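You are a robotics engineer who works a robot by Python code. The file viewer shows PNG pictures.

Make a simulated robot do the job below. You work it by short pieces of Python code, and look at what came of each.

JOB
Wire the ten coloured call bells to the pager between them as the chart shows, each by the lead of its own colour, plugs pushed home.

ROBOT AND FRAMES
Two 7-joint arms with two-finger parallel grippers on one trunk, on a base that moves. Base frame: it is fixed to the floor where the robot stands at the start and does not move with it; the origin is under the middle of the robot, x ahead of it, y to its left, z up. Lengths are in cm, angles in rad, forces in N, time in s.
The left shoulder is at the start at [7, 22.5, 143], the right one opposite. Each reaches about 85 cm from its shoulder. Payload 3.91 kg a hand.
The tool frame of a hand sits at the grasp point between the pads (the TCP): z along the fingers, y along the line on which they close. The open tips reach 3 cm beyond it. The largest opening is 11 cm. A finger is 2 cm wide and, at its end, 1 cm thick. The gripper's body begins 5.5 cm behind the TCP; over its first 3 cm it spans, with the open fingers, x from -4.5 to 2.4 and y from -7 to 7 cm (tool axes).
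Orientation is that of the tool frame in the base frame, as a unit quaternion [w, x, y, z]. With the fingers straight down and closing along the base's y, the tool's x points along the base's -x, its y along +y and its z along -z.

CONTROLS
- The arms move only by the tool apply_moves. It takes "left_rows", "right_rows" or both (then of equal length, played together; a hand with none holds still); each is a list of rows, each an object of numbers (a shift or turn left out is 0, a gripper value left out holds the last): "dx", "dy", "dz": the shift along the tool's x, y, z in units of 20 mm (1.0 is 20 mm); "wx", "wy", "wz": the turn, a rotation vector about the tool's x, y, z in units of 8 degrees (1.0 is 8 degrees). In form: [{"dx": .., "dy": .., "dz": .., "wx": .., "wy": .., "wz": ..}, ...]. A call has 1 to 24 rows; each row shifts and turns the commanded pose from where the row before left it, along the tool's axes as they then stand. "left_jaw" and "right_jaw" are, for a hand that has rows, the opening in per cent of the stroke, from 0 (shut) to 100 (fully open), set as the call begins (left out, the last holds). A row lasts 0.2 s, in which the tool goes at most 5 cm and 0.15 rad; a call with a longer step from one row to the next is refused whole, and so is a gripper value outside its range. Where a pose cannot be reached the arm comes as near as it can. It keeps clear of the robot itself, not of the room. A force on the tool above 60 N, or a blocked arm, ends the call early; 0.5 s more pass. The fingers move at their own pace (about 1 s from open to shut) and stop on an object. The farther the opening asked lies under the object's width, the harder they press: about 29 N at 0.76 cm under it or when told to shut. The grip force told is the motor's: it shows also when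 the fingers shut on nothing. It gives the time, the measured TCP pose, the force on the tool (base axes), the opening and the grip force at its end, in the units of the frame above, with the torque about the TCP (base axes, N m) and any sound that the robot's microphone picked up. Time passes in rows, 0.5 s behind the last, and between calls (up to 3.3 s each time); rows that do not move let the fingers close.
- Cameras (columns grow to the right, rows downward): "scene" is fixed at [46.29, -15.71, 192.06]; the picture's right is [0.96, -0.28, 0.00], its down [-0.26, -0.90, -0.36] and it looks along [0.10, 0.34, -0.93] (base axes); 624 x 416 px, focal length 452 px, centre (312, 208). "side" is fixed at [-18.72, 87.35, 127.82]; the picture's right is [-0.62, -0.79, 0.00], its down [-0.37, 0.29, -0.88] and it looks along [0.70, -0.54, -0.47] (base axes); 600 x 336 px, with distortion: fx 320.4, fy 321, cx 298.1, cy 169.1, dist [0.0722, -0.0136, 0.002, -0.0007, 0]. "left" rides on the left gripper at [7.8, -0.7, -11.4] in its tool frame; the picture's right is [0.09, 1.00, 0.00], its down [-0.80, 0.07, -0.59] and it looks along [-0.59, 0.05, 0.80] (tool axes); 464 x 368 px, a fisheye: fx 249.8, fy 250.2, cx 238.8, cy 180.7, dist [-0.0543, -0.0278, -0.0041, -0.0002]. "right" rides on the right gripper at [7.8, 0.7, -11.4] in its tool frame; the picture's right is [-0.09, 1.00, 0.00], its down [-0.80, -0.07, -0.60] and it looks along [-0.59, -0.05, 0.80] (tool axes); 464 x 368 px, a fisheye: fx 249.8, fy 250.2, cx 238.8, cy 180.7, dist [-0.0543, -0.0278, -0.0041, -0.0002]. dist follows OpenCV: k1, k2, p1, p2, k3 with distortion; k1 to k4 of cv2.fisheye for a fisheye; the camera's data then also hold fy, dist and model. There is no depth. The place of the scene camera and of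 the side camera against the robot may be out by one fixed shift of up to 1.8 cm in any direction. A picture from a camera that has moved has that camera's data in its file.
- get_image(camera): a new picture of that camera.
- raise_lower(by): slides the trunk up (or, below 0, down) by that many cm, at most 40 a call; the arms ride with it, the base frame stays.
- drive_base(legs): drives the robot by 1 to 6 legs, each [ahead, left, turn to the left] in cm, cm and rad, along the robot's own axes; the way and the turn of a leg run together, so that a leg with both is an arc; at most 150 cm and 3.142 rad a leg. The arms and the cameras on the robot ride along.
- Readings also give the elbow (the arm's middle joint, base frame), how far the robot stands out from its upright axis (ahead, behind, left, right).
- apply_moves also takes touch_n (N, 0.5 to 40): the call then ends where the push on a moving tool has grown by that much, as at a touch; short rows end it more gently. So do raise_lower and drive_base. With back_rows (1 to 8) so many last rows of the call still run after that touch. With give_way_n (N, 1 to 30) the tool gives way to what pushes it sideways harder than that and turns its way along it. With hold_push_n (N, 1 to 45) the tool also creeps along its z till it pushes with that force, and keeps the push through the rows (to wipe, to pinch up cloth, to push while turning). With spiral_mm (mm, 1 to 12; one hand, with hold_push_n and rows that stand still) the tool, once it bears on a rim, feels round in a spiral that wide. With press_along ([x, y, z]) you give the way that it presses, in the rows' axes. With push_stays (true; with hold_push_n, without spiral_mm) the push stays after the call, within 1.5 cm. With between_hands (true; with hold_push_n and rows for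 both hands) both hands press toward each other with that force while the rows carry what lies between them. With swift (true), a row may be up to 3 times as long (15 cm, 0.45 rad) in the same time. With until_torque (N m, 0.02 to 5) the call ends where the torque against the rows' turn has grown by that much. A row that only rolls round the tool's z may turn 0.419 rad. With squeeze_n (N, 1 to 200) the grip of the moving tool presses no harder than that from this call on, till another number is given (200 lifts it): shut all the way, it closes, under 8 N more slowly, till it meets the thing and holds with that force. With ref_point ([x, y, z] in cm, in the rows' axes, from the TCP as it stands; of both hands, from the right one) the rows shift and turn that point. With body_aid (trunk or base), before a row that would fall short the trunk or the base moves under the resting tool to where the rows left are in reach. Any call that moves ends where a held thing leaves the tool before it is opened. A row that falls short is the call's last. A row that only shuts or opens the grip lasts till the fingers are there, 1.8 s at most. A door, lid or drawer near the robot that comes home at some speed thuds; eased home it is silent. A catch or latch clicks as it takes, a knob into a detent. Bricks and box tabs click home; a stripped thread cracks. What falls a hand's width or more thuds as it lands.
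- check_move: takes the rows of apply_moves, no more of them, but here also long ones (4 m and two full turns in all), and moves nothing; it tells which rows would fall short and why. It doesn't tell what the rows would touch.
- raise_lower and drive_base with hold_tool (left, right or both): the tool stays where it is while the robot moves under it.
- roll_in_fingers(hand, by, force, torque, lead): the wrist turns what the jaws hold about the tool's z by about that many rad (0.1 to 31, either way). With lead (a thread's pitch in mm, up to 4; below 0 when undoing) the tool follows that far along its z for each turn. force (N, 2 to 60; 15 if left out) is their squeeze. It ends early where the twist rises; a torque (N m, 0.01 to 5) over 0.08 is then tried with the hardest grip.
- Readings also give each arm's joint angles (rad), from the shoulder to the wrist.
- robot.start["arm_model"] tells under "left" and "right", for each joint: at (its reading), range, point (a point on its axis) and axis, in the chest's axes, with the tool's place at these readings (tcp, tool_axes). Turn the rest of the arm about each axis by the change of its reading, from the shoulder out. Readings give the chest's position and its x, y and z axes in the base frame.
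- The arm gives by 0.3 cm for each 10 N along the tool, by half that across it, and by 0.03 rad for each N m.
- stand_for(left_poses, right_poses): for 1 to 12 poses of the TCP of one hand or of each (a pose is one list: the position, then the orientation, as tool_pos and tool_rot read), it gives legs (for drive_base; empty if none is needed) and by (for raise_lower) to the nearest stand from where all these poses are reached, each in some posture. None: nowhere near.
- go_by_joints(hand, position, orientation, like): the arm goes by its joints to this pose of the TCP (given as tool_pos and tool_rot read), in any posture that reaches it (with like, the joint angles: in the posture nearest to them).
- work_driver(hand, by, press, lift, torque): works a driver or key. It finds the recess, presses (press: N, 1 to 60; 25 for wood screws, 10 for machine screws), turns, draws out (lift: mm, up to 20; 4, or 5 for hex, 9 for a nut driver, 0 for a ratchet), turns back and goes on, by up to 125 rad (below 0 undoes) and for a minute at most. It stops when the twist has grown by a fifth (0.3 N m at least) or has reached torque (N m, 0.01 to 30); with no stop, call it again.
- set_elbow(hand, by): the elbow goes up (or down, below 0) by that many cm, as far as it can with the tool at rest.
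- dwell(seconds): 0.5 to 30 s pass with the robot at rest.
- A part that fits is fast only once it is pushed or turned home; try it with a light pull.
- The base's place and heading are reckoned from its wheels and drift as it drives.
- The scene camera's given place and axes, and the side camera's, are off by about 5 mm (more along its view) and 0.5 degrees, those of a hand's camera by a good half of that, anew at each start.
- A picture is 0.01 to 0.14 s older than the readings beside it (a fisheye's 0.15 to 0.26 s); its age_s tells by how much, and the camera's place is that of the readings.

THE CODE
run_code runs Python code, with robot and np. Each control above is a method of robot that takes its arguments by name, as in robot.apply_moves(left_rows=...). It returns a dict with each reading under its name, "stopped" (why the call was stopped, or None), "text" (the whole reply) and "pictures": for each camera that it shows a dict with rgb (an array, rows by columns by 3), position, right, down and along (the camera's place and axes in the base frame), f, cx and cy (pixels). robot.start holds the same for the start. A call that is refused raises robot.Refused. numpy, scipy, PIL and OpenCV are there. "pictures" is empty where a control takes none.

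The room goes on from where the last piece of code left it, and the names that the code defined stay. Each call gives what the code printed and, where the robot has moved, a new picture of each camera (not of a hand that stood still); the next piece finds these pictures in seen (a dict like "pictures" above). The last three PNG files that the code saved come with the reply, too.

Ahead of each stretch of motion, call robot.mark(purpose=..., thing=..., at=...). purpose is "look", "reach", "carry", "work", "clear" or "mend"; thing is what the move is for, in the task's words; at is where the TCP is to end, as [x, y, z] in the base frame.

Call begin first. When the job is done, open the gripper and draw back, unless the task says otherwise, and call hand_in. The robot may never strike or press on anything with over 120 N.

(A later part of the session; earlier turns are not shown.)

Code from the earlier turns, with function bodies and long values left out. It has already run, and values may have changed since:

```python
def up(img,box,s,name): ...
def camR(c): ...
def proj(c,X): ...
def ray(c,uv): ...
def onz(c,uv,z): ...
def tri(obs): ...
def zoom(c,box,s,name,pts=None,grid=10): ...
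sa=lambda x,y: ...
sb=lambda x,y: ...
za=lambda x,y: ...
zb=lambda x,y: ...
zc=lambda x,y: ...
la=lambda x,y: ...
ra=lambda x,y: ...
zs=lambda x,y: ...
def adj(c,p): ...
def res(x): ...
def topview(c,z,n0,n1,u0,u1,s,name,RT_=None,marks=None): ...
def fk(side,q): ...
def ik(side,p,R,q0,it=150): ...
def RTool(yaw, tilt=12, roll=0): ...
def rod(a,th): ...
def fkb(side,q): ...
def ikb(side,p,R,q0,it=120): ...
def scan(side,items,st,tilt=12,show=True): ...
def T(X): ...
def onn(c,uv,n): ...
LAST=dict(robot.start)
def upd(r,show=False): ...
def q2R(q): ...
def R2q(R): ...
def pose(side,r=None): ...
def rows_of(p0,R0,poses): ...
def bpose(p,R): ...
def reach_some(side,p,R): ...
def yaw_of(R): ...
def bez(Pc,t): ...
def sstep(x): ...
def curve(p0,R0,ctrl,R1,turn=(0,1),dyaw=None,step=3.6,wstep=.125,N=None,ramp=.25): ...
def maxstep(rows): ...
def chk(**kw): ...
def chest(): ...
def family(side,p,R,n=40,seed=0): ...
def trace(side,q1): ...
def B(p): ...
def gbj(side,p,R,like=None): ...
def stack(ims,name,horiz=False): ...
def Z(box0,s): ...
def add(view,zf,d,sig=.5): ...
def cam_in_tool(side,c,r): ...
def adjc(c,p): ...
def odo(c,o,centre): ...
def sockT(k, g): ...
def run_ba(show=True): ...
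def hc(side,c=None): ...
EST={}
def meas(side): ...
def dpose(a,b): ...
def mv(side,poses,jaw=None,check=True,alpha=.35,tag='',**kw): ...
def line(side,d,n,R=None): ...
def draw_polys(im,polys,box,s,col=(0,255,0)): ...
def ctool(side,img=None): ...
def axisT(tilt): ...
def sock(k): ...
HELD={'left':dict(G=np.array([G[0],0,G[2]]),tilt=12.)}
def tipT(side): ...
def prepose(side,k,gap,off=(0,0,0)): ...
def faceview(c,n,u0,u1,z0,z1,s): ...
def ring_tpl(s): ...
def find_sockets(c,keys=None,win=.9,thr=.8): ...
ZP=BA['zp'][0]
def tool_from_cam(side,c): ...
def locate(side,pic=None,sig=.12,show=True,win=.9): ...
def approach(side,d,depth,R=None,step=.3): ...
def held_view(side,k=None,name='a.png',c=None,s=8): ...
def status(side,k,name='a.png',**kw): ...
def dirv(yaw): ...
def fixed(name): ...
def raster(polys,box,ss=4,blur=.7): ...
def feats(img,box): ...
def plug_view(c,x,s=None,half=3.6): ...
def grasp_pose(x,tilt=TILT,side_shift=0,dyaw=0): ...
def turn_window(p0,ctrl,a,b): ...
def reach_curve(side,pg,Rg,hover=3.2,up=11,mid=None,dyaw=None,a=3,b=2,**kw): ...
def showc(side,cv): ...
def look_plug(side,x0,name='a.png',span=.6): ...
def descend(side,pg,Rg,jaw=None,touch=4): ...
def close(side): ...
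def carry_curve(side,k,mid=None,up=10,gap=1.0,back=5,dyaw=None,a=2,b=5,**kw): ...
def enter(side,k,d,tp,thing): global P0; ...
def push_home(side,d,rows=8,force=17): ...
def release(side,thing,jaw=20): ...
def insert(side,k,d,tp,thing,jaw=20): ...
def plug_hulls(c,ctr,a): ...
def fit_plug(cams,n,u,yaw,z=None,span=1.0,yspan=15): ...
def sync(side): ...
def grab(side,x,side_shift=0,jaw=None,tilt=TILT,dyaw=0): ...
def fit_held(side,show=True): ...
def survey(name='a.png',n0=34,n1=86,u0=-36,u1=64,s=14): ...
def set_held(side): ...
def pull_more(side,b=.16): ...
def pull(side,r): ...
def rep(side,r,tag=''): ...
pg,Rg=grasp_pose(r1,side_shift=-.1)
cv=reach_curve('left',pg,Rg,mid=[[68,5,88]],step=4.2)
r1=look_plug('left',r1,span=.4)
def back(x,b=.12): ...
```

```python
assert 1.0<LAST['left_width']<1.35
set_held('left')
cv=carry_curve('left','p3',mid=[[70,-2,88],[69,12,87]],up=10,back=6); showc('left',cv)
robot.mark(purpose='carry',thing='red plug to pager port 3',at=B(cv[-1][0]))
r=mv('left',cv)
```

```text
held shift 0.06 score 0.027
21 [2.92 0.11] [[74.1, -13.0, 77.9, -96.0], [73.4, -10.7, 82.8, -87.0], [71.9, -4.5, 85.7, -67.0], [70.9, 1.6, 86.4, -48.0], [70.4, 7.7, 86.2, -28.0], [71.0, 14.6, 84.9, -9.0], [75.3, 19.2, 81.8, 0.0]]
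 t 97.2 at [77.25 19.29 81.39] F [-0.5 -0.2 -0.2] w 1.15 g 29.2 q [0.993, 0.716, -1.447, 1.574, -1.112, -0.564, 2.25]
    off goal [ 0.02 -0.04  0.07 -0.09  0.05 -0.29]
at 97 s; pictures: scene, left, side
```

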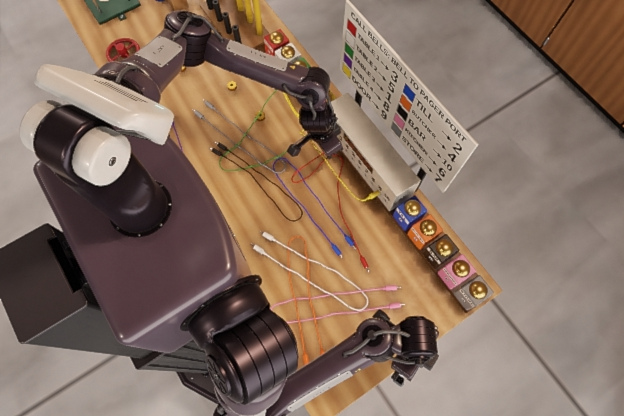

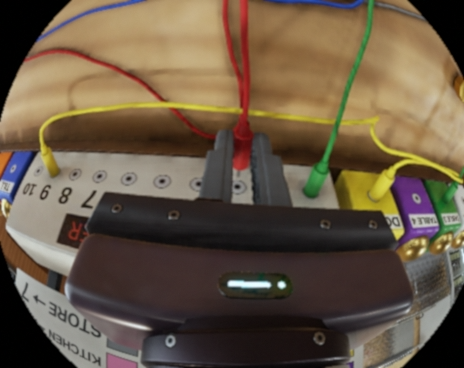

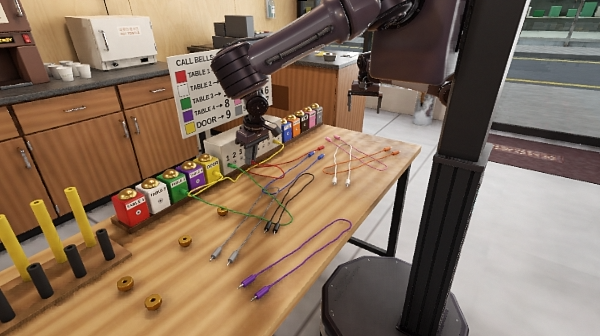

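```python
d,tp=status('left','p3')
```

```text
sockets ['sU', 'p3', 'p5', 'p6', 'p7', 'p8', 'p10'] max px 0.34 fit-reading [ 0.01  0.03  0.    0.11 -0.   -0.04] fit-EST [ 0.03  0.02 -0.12 -0.08  0.13 -0.25]
socket-tip [0.97 0.02 0.11] pin dir [ 1.   -0.01 -0.  ]
at 97 s; pictures: a.png
```

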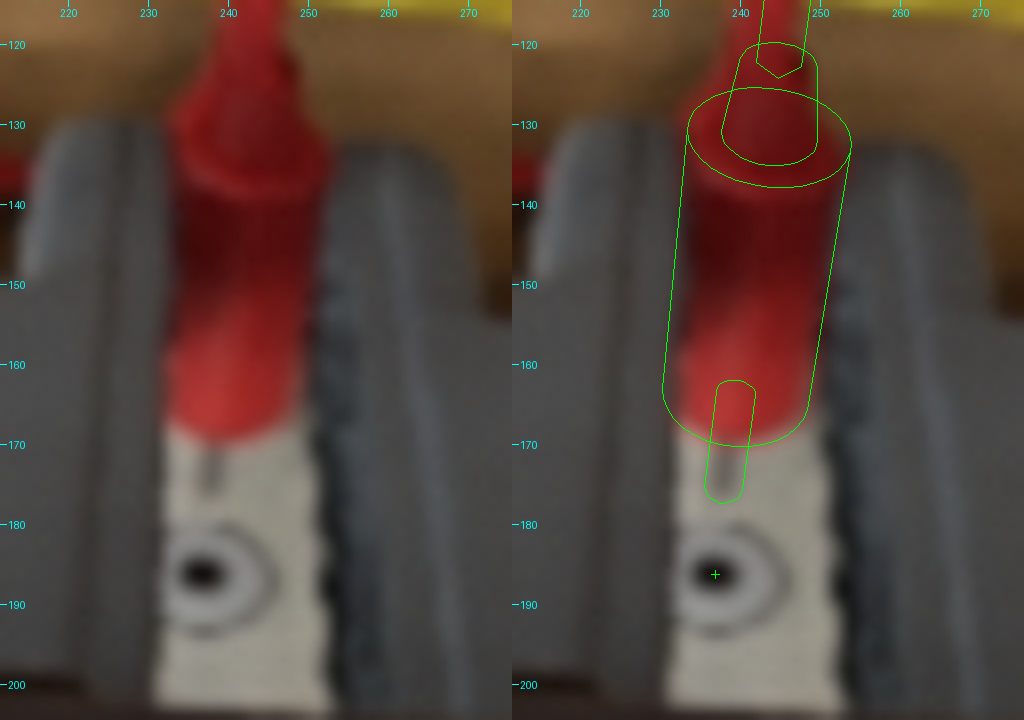

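```python
print(insert('left','p3',d,tp,'red plug in pager port 3'))
```

```text
STOPPED: stopped in row 6 (left hand): the force on the tool changed by as much as was asked; the commanded pose now lies on the row's line, as far along as the tool got
enter t 99.2 at [78.91 19.45 81.56] F [-0.2  1.9 -0.4] w 1.15 g 29.2 
    off goal [-0.2   0.11  0.1   0.07  0.13 -0.17]
    depth 0.7
push t 101.0 at [79.56 19.45 81.47] F [-17.9   1.2   6.6] w 1.15 g 29.4 
    >> heard: snap
    off goal [ 0.65  0.   -0.09  0.22  0.67  0.01]
    depth 1.35
pull t 101.9 at [79.51 19.43 81.43] F [ 2.3  3.  -0.8] w 1.15 g 29.3 
    off goal [ 0.91 -0.02 -0.04 -0.05 -0.93  0.24]
    pull 0.96 [ 0.92  2.57 -0.23] moved -0.05
open t 102.9 at [79.54 19.21 81.59] F [-0.2 -0.4  0.7] w 2.13 g 0.0 
    off goal [ 0.02 -0.23  0.16  0.    0.    0.  ]
True
at 103 s; pictures: scene, left, side
```

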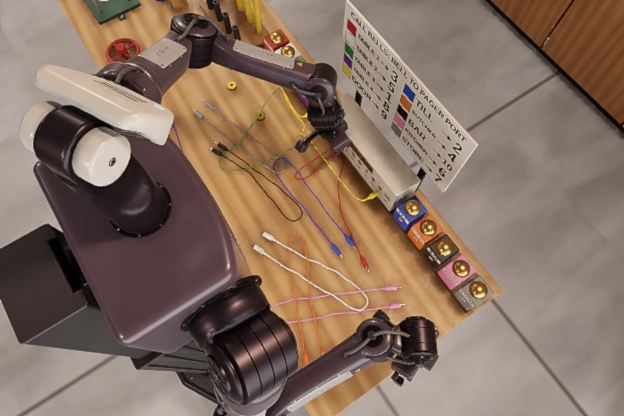

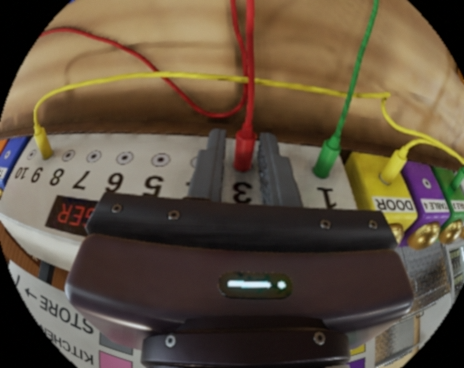

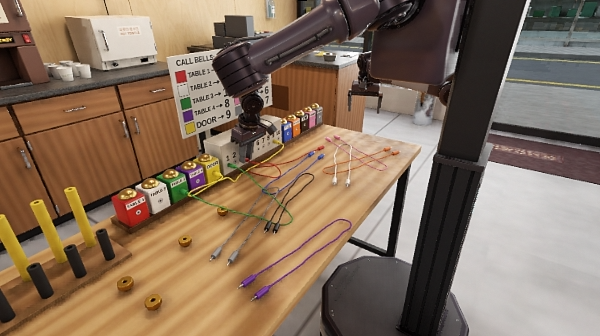

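```python
cs=[fixed('scene'),fixed('side')]
topview(cs[0],ZP-.3,46,86,-28,36,23,'a.png')
```

```text
at 103 s; pictures: a.png
```

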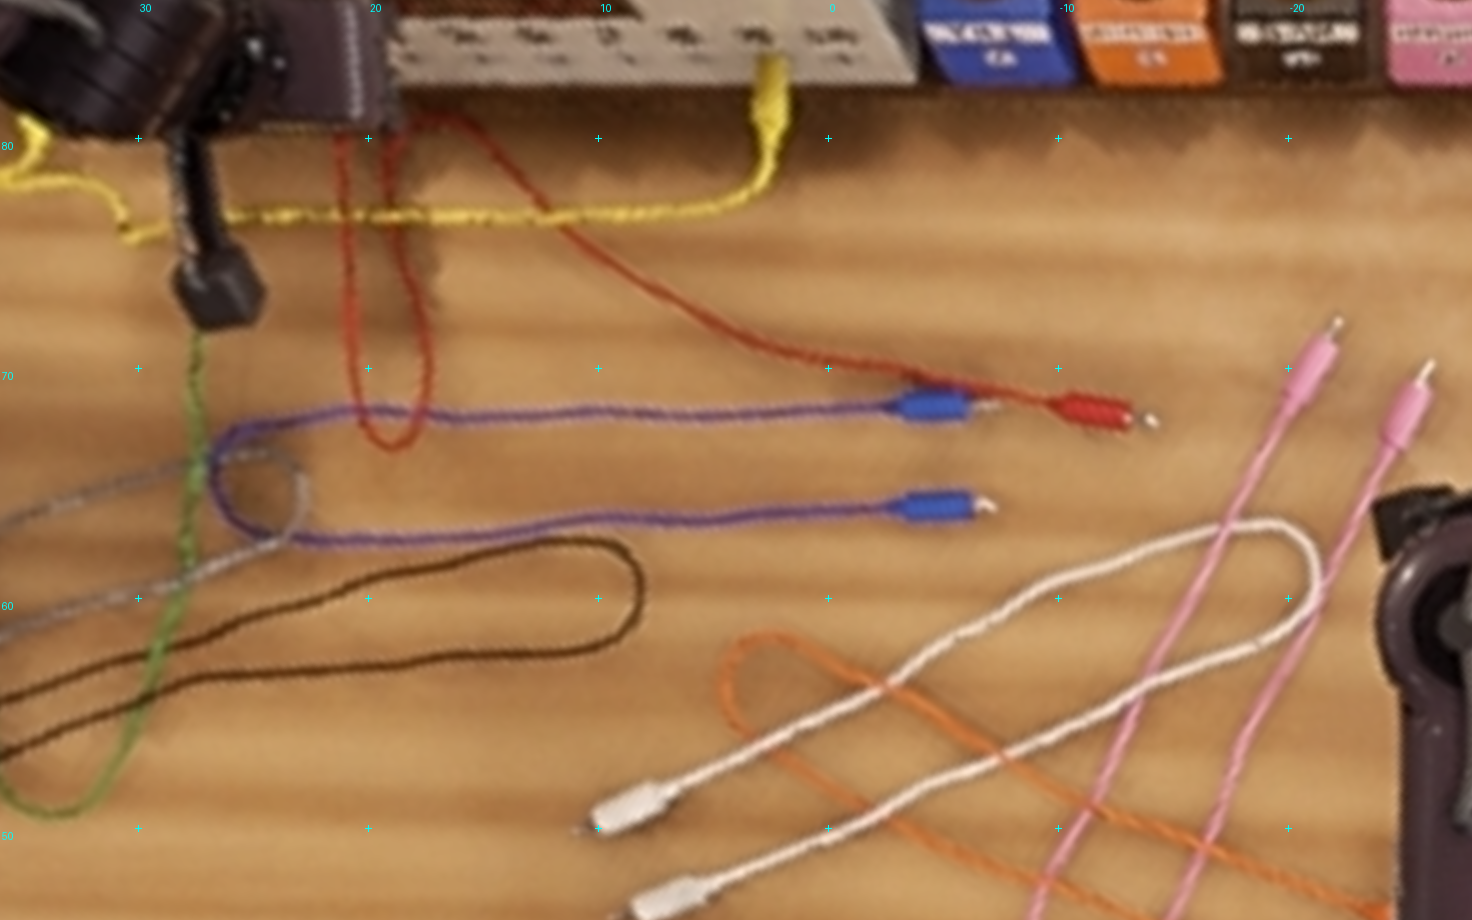

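```python
r2,s2=fit_plug(cs[:1],68.1,-11.7,-101); print(r2,s2)
pg,Rg=grasp_pose(r2); cv=reach_curve('left',pg,Rg,mid=[[68,2,87]],up=9,step=4.2); showc('left',cv)
robot.mark(purpose='reach',thing='red lead, second plug',at=B(pg))
r=mv('left',cv)
```

```text
[ 68.08 -11.61 -99.8 ] 0.07
21 [2.4  0.11] [[79.4, 19.2, 82.4, 0.0], [77.2, 16.8, 86.9, -8.0], [74.2, 10.9, 88.1, -27.0], [72.0, 5.6, 88.0, -46.0], [70.3, 0.3, 87.6, -65.0], [68.9, -5.6, 86.3, -84.0], [68.2, -10.6, 82.6, -99.0]]
 t 107.9 at [ 68.28 -10.9   80.28] F [ 0.3 -0.4  0.6] w 2.13 g 0.0 q [1.096, -0.035, -1.689, 1.192, -1.107, -0.288, 0.96]
    off goal [ 0.09  0.1  -0.07  0.06  0.07 -0.21]
at 108 s; pictures: scene, left, side
```

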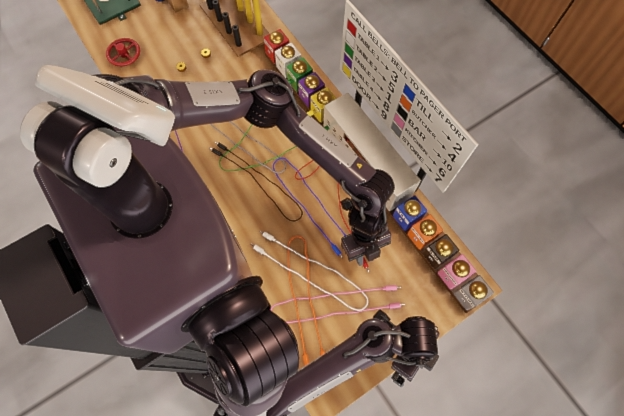

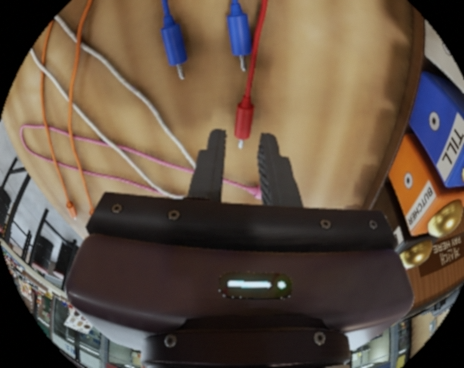

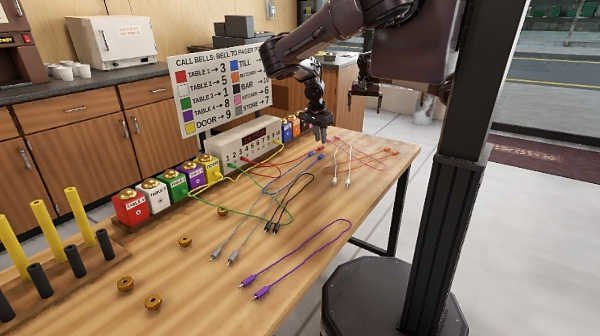

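```python
r2=look_plug('left',r2,span=.4)
topview(hc('left'),ZP-.4,42,72,-26,8,32,'b.png')
```

```text
plug [  68.08  -11.51 -100.15] 0.09 change [ 0.    0.09 -0.36] cam-EST [-0.1   0.04 -0.14  0.15 -0.03 -0.18]
at 108 s; pictures: a.png, b.png
```

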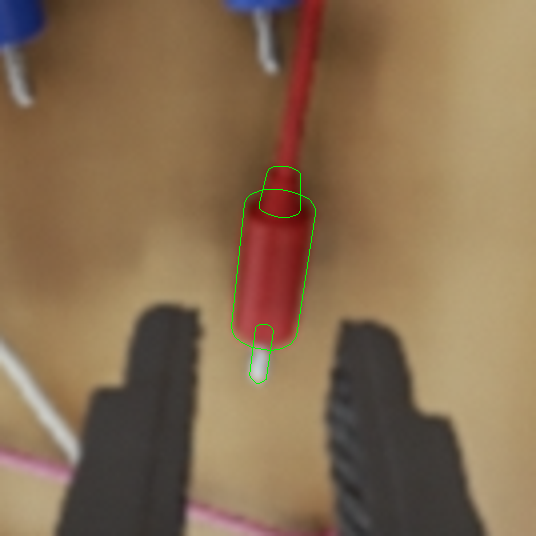

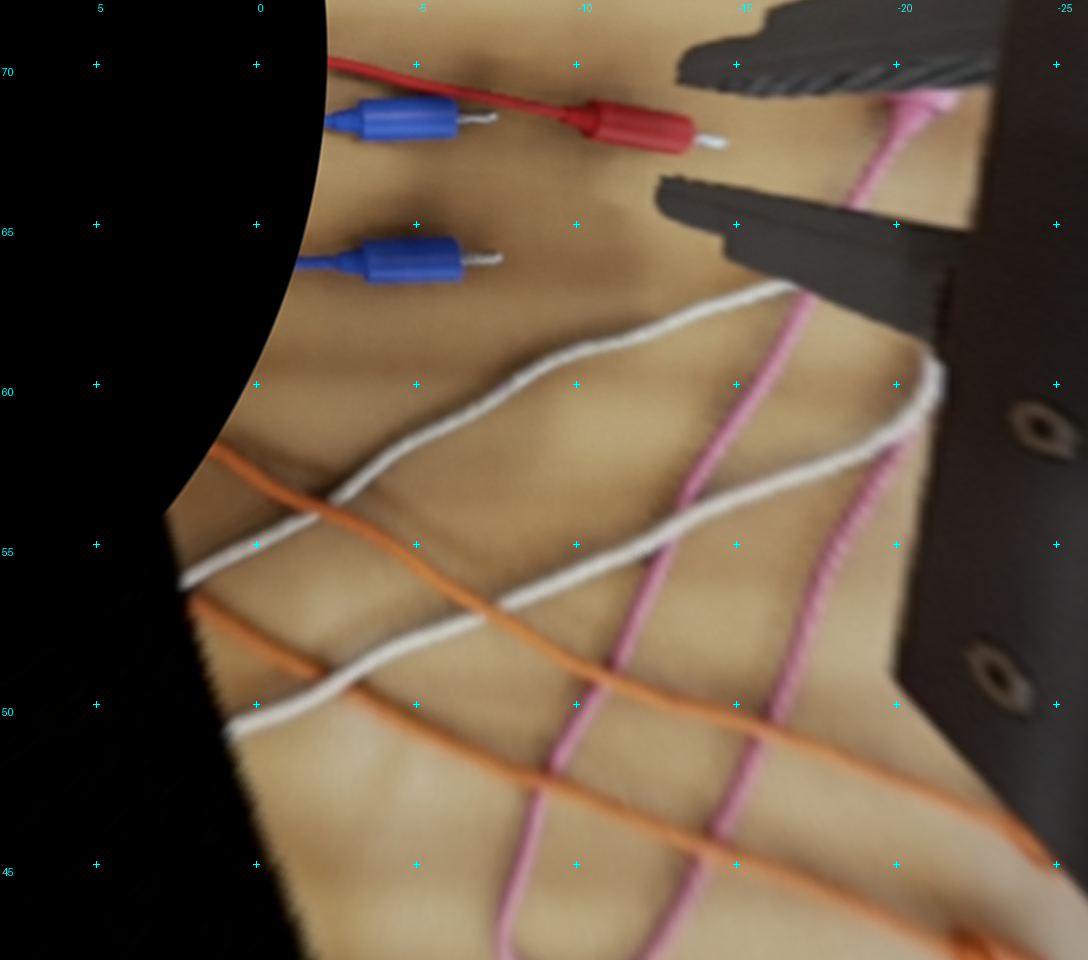

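```python
print(grab('left',back(r2,.08)))
```

```text
down t 109.7 at [ 68.14 -10.85  77.23] F [ 0.2 -0.5 -0.1] w 2.13 g 0.1 
    off goal [-0.06 -0.03  0.08  0.06  0.07  0.15]
close t 110.4 at [ 68.15 -10.8   77.25] F [ 0.3  0.1 -0.4] w 1.16 g 28.9 
    off goal [-0.03  0.03  0.07 -0.11  0.07  0.01]
True
at 110 s; pictures: scene, left, side
```

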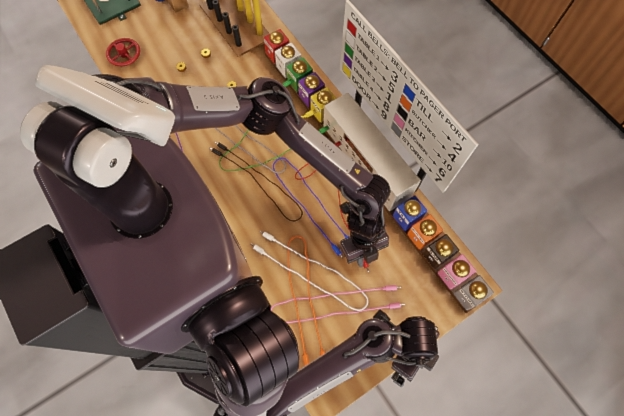

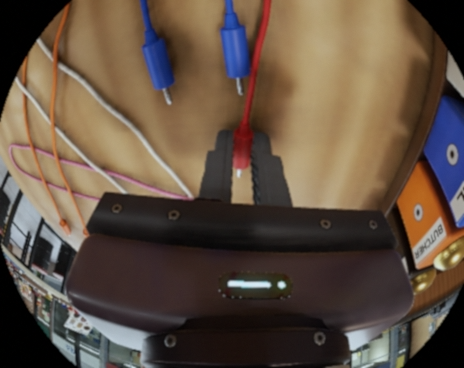

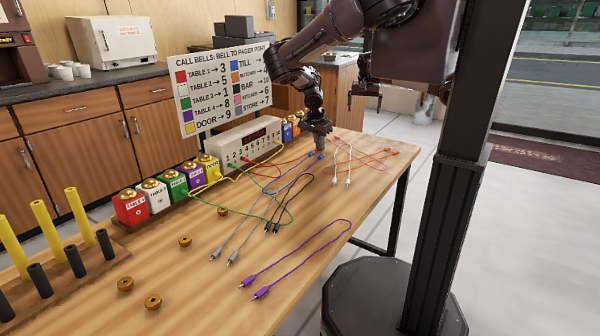

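```python
assert 1.0<LAST['left_width']<1.35
set_held('left')
cv=carry_curve('left','sRed',mid=[[68,5,93],[71,35,91],[72,54,88]],up=11,back=4,step=4.4,b=25); showc('left',cv)
robot.mark(purpose='carry',thing='red plug to the red bell',at=B(cv[-1][0]))
r=mv('left',cv)
```

```text
held shift -0.02 score 0.02
24 [4.23 0.12] [[68.2, -10.7, 78.3, -100.0], [68.3, -4.7, 85.5, -86.0], [68.8, 4.6, 88.3, -66.0], [69.3, 13.3, 89.4, -45.0], [69.8, 22.4, 89.6, -24.0], [70.6, 33.6, 89.1, -4.0], [71.7, 46.1, 87.3, 0.0], [74.5, 56.4, 83.0, 0.0]]
 t 115.7 at [77.23 57.33 81.2 ] F [-0.1 -0.2 -0.7] w 1.16 g 29.2 q [1.005, 1.176, -1.482, 1.052, -0.874, 0.058, 1.456]
    off goal [-0.08  0.29 -0.12 -0.29 -0.16  0.17]
at 116 s; pictures: scene, left, side
```

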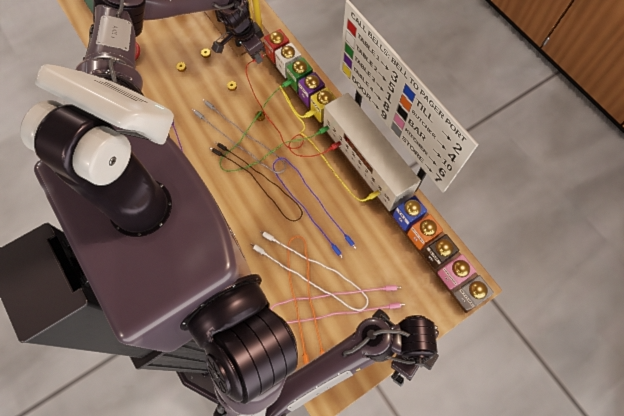

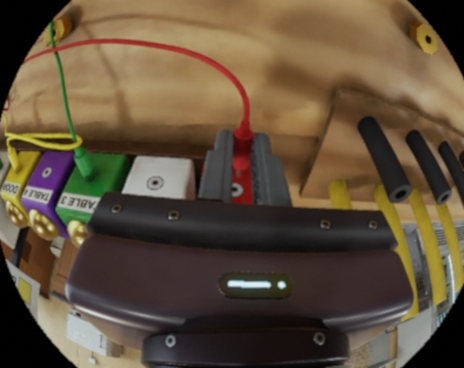

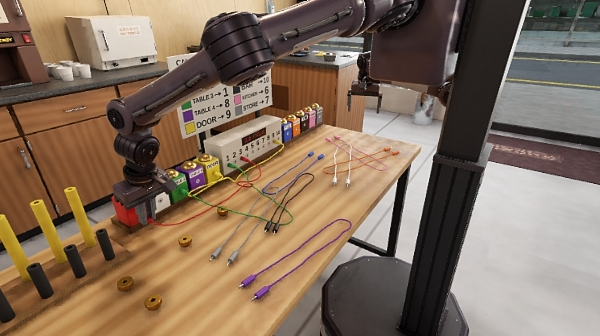

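```python
d,tp=status('left','sRed')
```

```text
sockets ['sW', 'sU'] max px 0.1 fit-reading [-0.02 -0.07 -0.1  -0.01  0.02  0.01] fit-EST [-0.04  0.14 -0.33 -0.25 -0.02  0.02]
socket-tip [ 1.07 -0.23  0.37] pin dir [1. 0. 0.]
at 116 s; pictures: a.png
```

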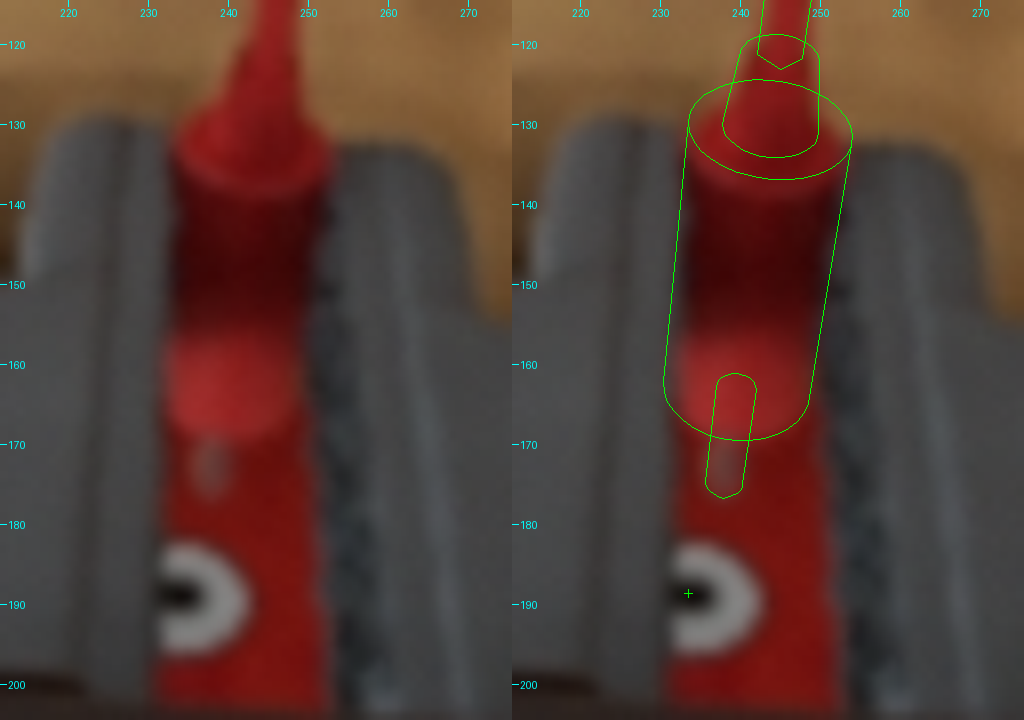

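```python
print(insert('left','sRed',d+[0,0,.03],tp,'red plug in the red bell'))
```

```text
STOPPED: stopped in row 6 (left hand): the force on the tool changed by as much as was asked; the commanded pose now lies on the row's line, as far along as the tool got
enter t 117.3 at [78.15 57.04 81.34] F [-2.5  0.1 -0.2] w 1.16 g 29.2 
    off goal [-1.1   0.12 -0.34 -0.17  0.6  -0.14]
    depth -0.2
NOT ENTERED
False
at 117 s; pictures: scene, left, side
```

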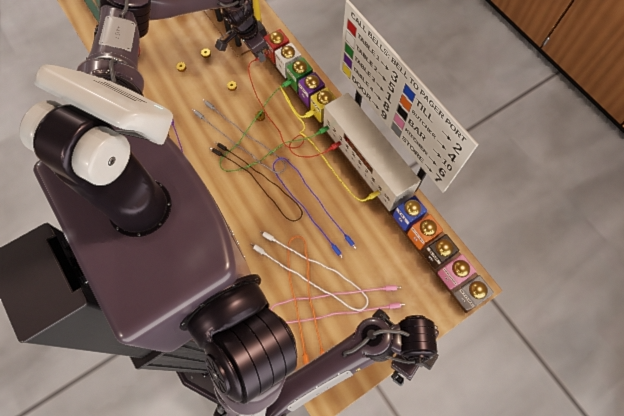

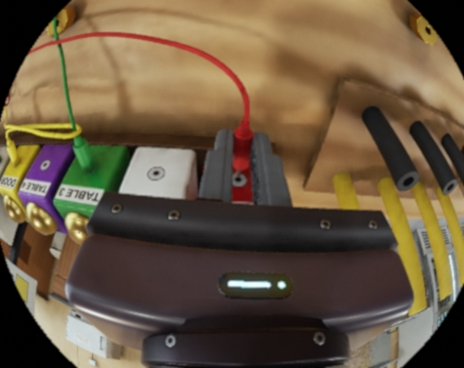

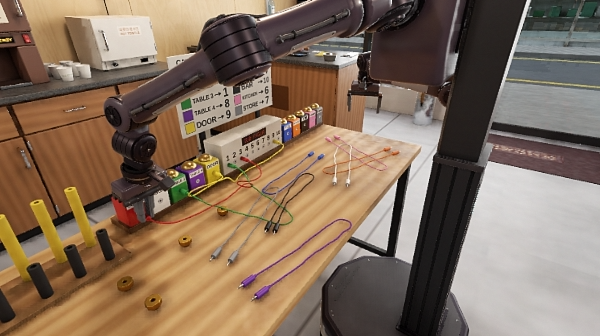

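```python
cs=survey()
```

```text
at 117 s; pictures: a.png
```

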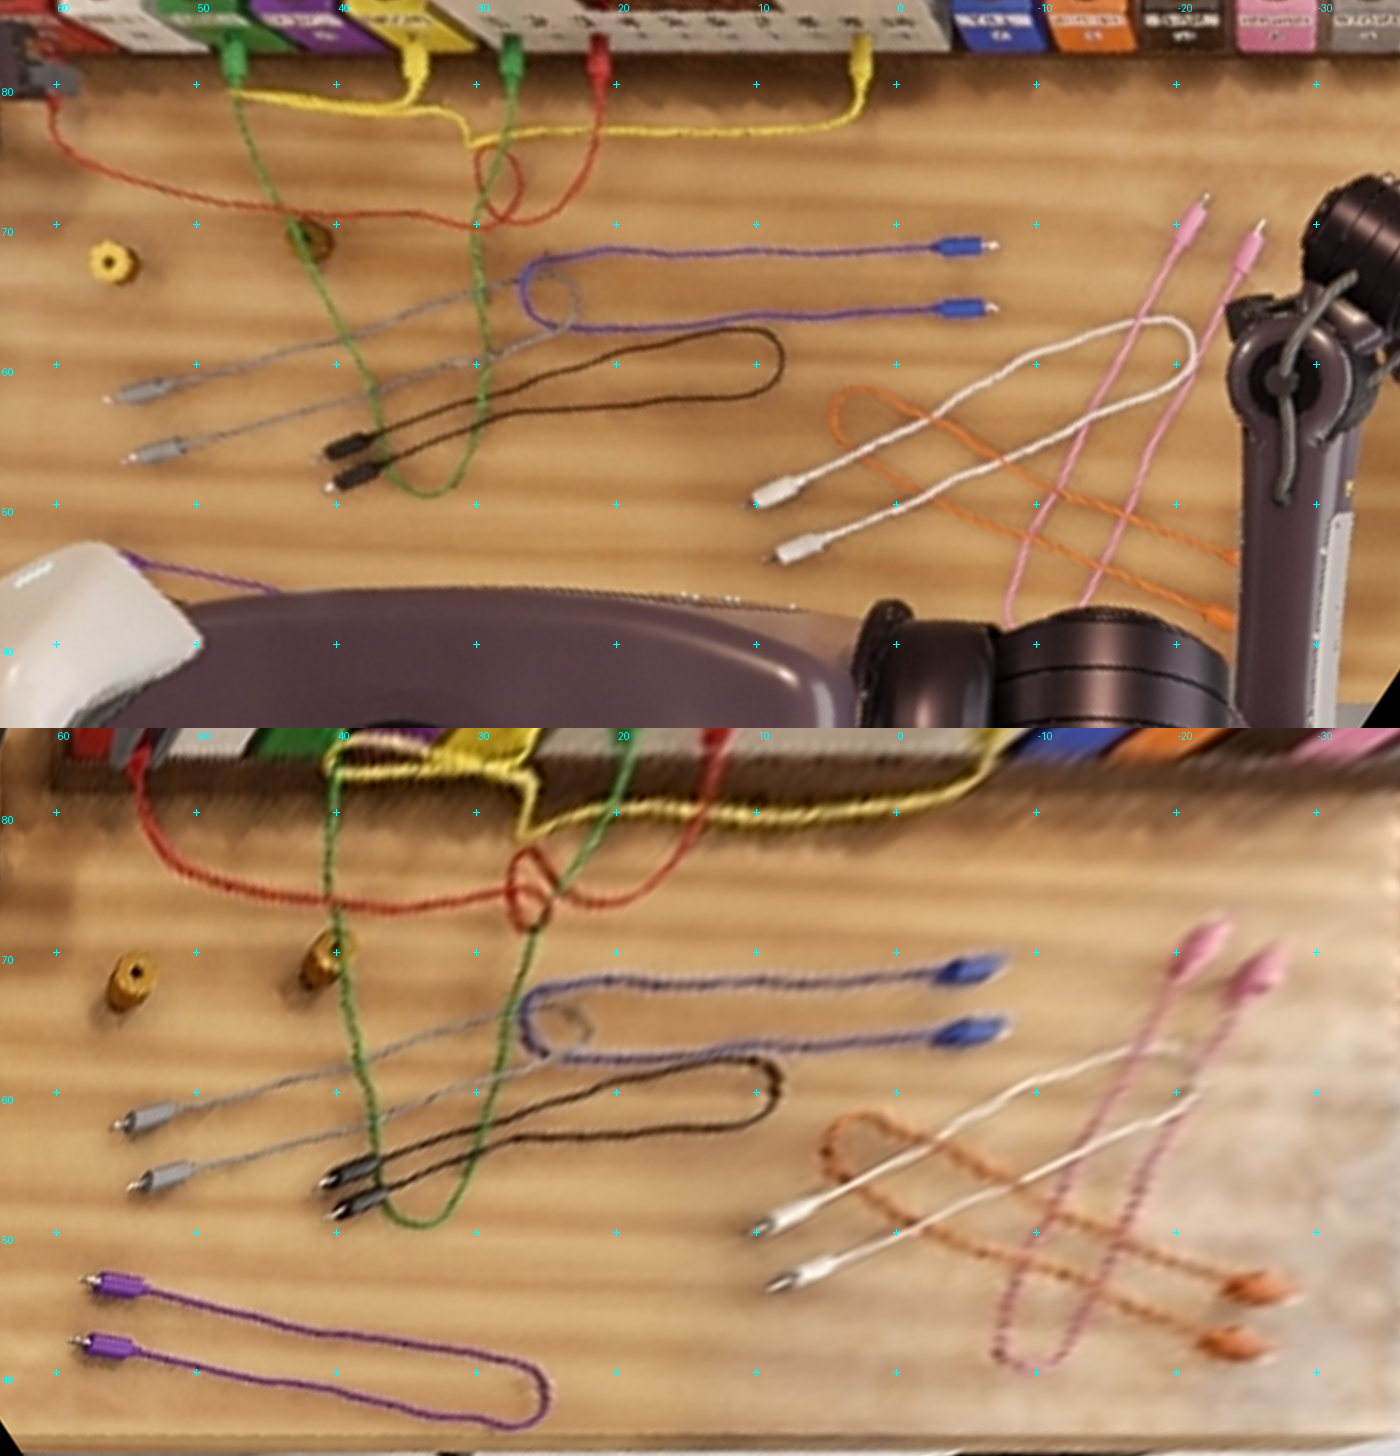

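```python
d,tp=status('left','sRed')
```

```text
sockets ['sRed', 'sW', 'sU'] max px 0.16 fit-reading [ 0.18 -0.1  -0.14 -0.02 -0.    0.01] fit-EST [ 0.12  0.03 -0.2  -0.   -0.02 -0.01]
socket-tip [ 0.07 -0.    0.21] pin dir [ 1.   -0.   -0.01]
at 117 s; pictures: a.png
```

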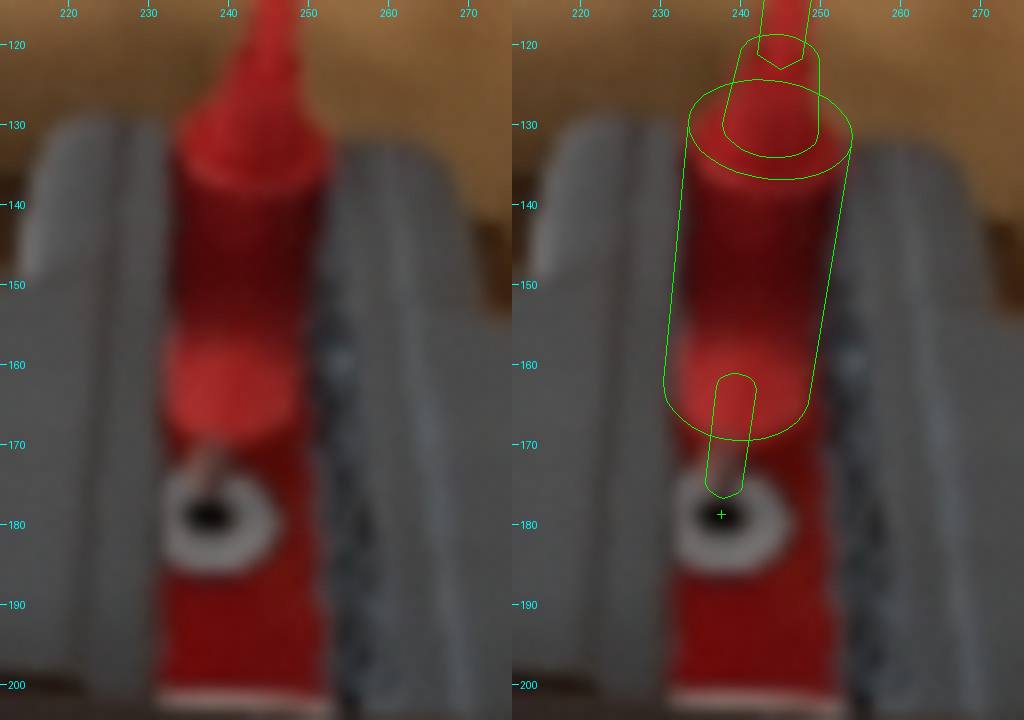

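```python
p,R=EST['left']
robot.mark(purpose='mend',thing='red plug in the red bell',at=B(p+[-.3,0,.2]))
r=mv('left',[(p+[-.3,0,.1],R),(p+[-.3,0,.15],R)])
```

```text
t 118.5 at [77.89 56.99 81.53] F [ 0.1 -0.3  0.3] w 1.16 g 28.7 q [1.018, 1.161, -1.47, 1.042, -0.902, 0.047, 1.452]
    off goal [ 0.04 -0.04  0.04 -0.04 -0.23 -0.  ]
at 119 s; pictures: scene, side
```

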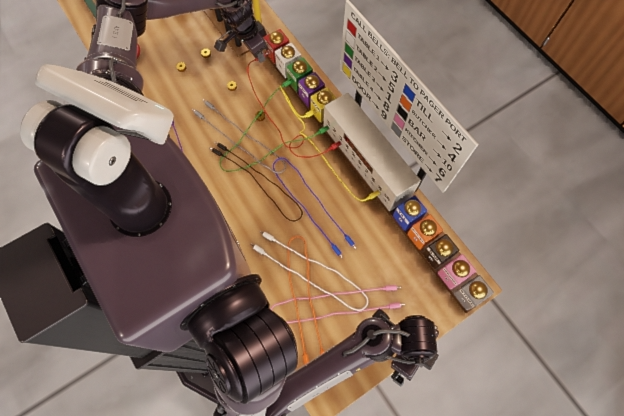

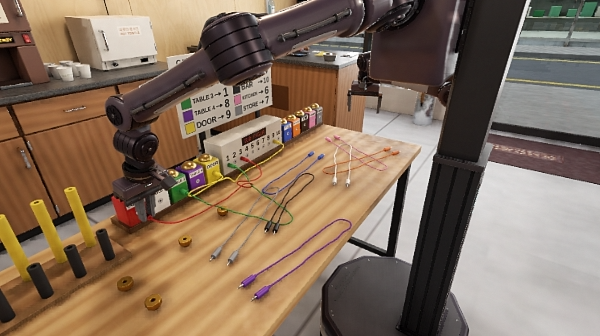

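```python
seen['left']=robot.get_image(camera='left')['pictures']['left']
d,tp=status('left','sRed')
```

```text
sockets ['sRed', 'sW', 'sU'] max px 0.19 fit-reading [ 0.25 -0.03  0.08 -0.03 -0.03  0.02] fit-EST [ 0.26 -0.05 -0.09 -0.02 -0.3   0.08]
socket-tip [ 0.2   0.09 -0.08] pin dir [ 1.  0. -0.]
at 119 s; pictures: a.png
```

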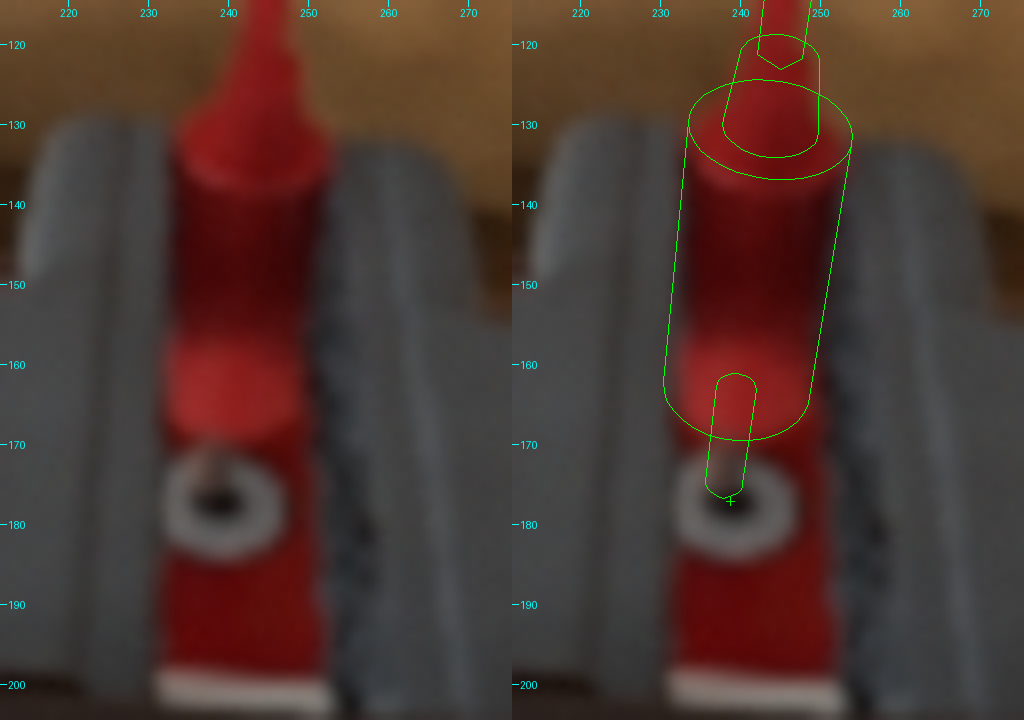

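```python
def approach(side,d,depth,R=None,step=.3):
    p,R0=EST[side]; R=R0 if R is None else R; d=np.array(d); out=[]
    a=max(d[0]-.5,0)
    out.append((p+[a*.25,d[1],d[2]],R))
    if a>0: out.append((p+[a*.6,d[1],d[2]],R)); out.append((p+[a,d[1],d[2]],R))
    n=int(np.ceil((d[0]+depth-a)/step))
    for k in range(1,n+1): out.append((p+[a+(d[0]+depth-a)*k/n,d[1],d[2]],R))
    return out
print(insert('left','sRed',np.array([.2,.07,-.03]),tp,'red plug in the red bell'))
```

```text
STOPPED: stopped in row 5 (left hand): the force on the tool changed by as much as was asked; the commanded pose now lies on the row's line, as far along as the tool got
enter t 120.1 at [78.53 57.07 81.7 ] F [0.8 0.9 2.7] w 1.16 g 29.2 
    off goal [-0.44 -0.02  0.23  0.06 -0.27  0.12]
    depth 0.46
push t 122.0 at [79.6  57.15 81.61] F [-15.   -2.1   6.7] w 1.16 g 29.1 
    >> heard: snap
    off goal [ 1.07  0.08 -0.09  0.06  0.57  0.23]
    depth 1.54
pull t 122.9 at [79.58 57.14 81.58] F [-2.6  1.9  3. ] w 1.16 g 29.2 
    off goal [ 0.86 -0.01 -0.03  0.36 -0.64  0.05]
    pull 0.89 [-2.96  1.8   3.28] moved -0.03
pull+ t 123.6 at [79.56 57.13 81.56] F [1.1 3.1 2.6] w 1.16 g 28.5 
    off goal [ 0.15 -0.01 -0.02 -0.03 -0.11  0.11]
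    pull+ [1.04 2.81 2.44] -0.01
open t 125.6 at [79.8  56.97 81.58] F [-0.8 -0.5 -0.4] w 2.16 g 0.2 
    off goal [ 0.23 -0.16  0.02 -0.29 -0.06 -0.62]
True
at 126 s; pictures: scene, left, side
```

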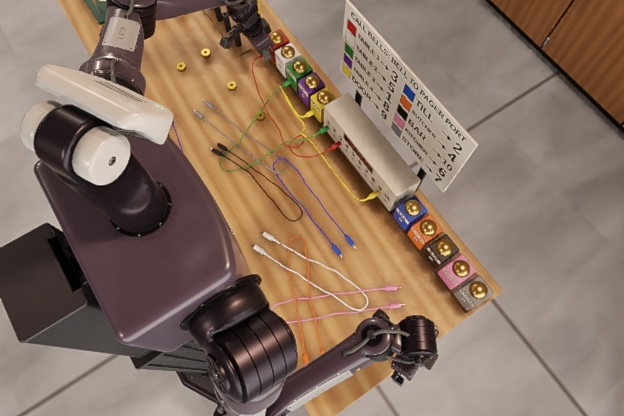

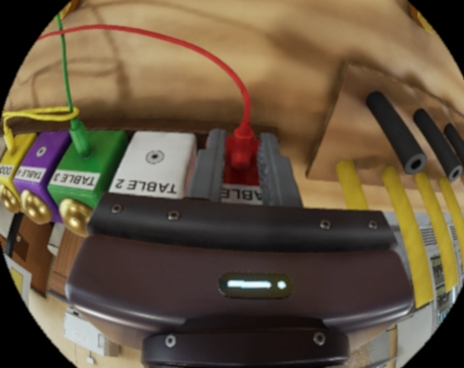

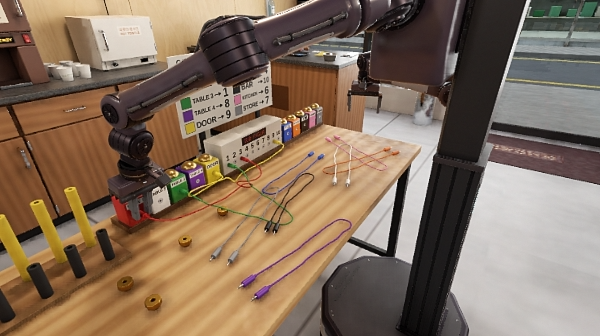

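```python
cs=[fixed('scene'),fixed('side')]
b1,s1=fit_plug(cs[:1],68.3,-4.7,-90); b2,s2=fit_plug(cs[:1],63.9,-4.8,-90); print(b1,s1,b2,s2)
pg,Rg=grasp_pose(b1); cv=reach_curve('left',pg,Rg,mid=[[69,28,88]],up=10,step=4.4); showc('left',cv)
robot.mark(purpose='reach',thing='blue lead, first plug',at=B(pg))
r=mv('left',cv)
```

```text
[ 68.34  -4.66 -88.4 ] 0.02 [ 63.94  -4.79 -88.15] 0.01
21 [4.08 0.12] [[79.6, 57.0, 82.5, 0.0], [77.6, 52.9, 87.5, -5.0], [74.5, 41.4, 88.9, -21.0], [72.2, 29.4, 88.9, -40.0], [70.3, 17.4, 88.2, -60.0], [69.0, 5.4, 86.5, -78.0], [68.4, -3.2, 82.7, -88.0]]
 t 130.6 at [68.24 -4.18 80.46] F [-0.2  0.3 -0.7] w 2.16 g 0.0 q [1.061, 0.215, -1.635, 1.447, -1.108, -0.391, 1.126]
    off goal [-0.08 -0.15  0.11 -0.1  -0.01 -0.11]
at 131 s; pictures: scene, left, side
```

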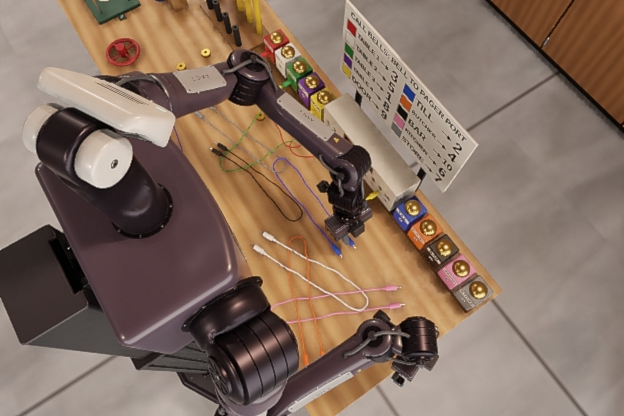

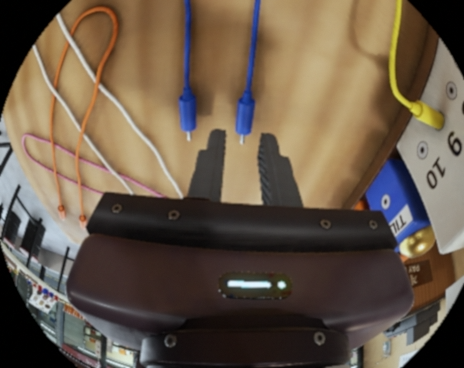

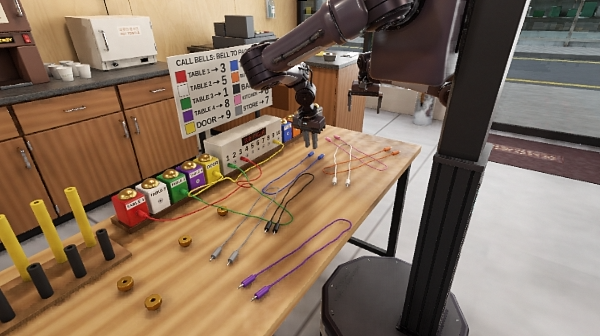

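```python
b1=look_plug('left',b1,span=.4)
```

```text
plug [ 68.34  -4.42 -87.92] 0.04 change [0.   0.23 0.48] cam-EST [-0.07 -0.01  0.03  0.11  0.   -0.06]
at 131 s; pictures: a.png
```

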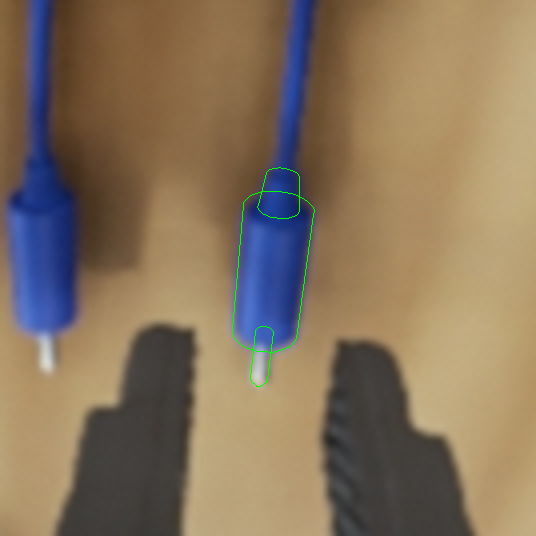

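```python
print(grab('left',back(b1,.03)))
```

```text
down t 132.4 at [68.33 -3.8  77.37] F [-0.9 -0.1  0.5] w 2.16 g 0.0 
    off goal [ 0.01 -0.03  0.22 -0.03 -0.04 -0.01]
close t 133.4 at [68.21 -3.73 77.41] F [ 0.2 -0.4  0.5] w 1.15 g 29.1 
    off goal [-0.12  0.05  0.18  0.06  0.09  0.49]
True
at 133 s; pictures: scene, left, side
```

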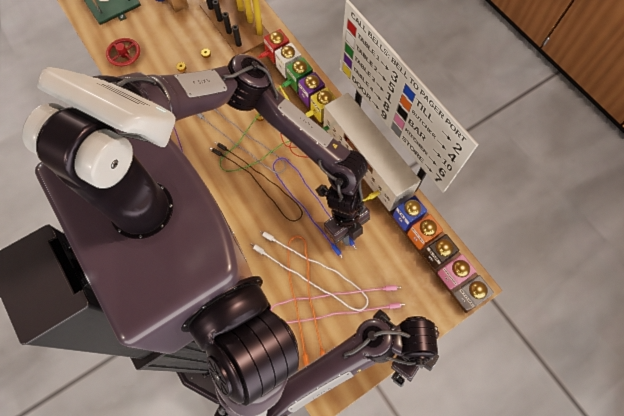

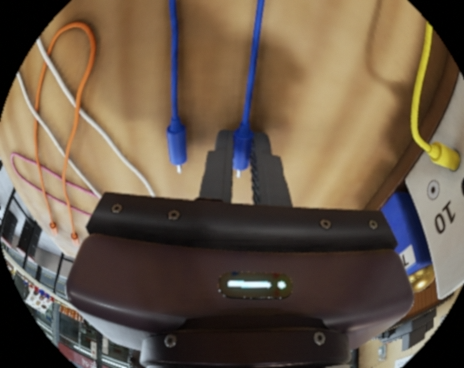

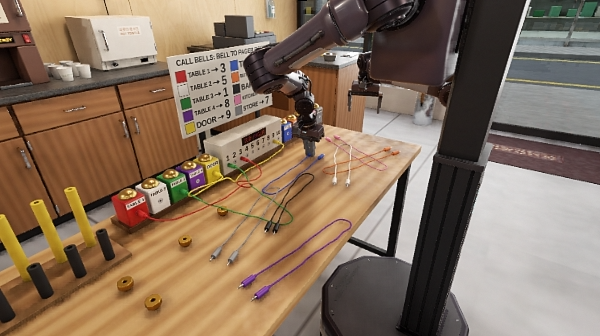

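```python
assert 1.0<LAST['left_width']<1.35
set_held('left')
def prepose(side,k,gap,off=(0,0,0)):
    R=RTool(0,HELD[side]['tilt']); return sock(k)+np.array(off)+ZB[side]-[gap,0,0]-R@tipT(side),R
ZB={'left':np.array([0,0,.13]),'right':np.zeros(3)}
p,R=EST['left']; pp,Rp=prepose('left','p2',1.0)
ctrl=[p+[0,0,9],[74,4,88],[74,18,88],pp+[-3.2,0,4.5],pp+[-1.8,0,.3],pp]
cv=curve(p,R,ctrl,Rp,turn=(.04,.6)); showc('left',cv)
robot.mark(purpose='carry',thing='blue plug to pager port 2',at=B(cv[-1][0]))
r=mv('left',cv)
```

```text
held shift 0.08 score 0.032
23 [3.2  0.11] [[68.3, -3.7, 78.0, -88.0], [68.8, -2.9, 81.2, -79.0], [70.0, -0.4, 84.0, -60.0], [71.1, 2.7, 85.5, -41.0], [72.0, 6.2, 86.3, -22.0], [73.0, 10.7, 86.7, -3.0], [74.5, 19.3, 85.1, 0.0], [76.6, 22.3, 81.7, 0.0]]
 t 139.2 at [77.11 22.39 81.18] F [-0.   0.2 -0.2] w 1.15 g 29.1 q [1.077, 0.794, -1.571, 1.609, -1.044, -0.492, 2.25]
    off goal [-0.1   0.06 -0.27  0.11  0.02 -0.04]
at 139 s; pictures: scene, left, side
```

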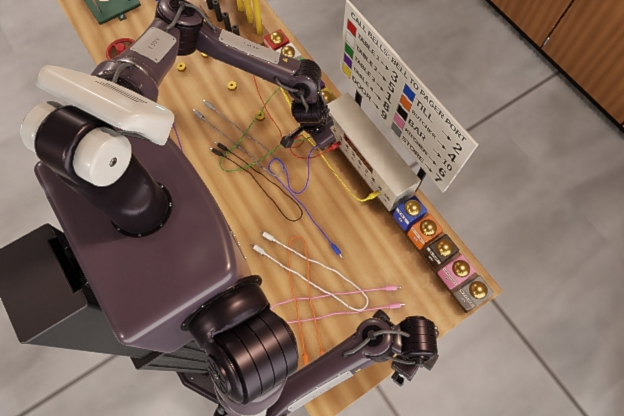

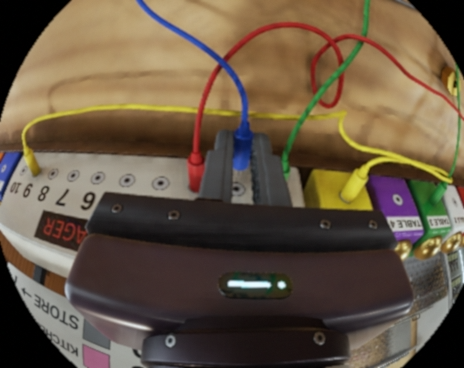

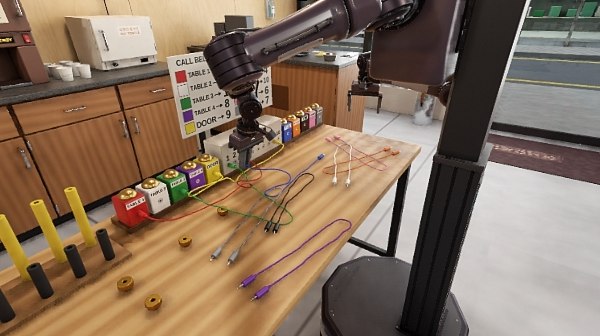

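```python
d,tp=status('left','p2')
```

```text
sockets ['sU', 'p4', 'p5', 'p6', 'p7', 'p8', 'p10'] max px 0.1 fit-reading [ 0.15 -0.05 -0.05 -0.02 -0.01 -0.05] fit-EST [ 0.04  0.04 -0.34 -0.01  0.01  0.05]
socket-tip [ 0.99 -0.06  0.3 ] pin dir [ 1.  0. -0.]
at 139 s; pictures: a.png
```

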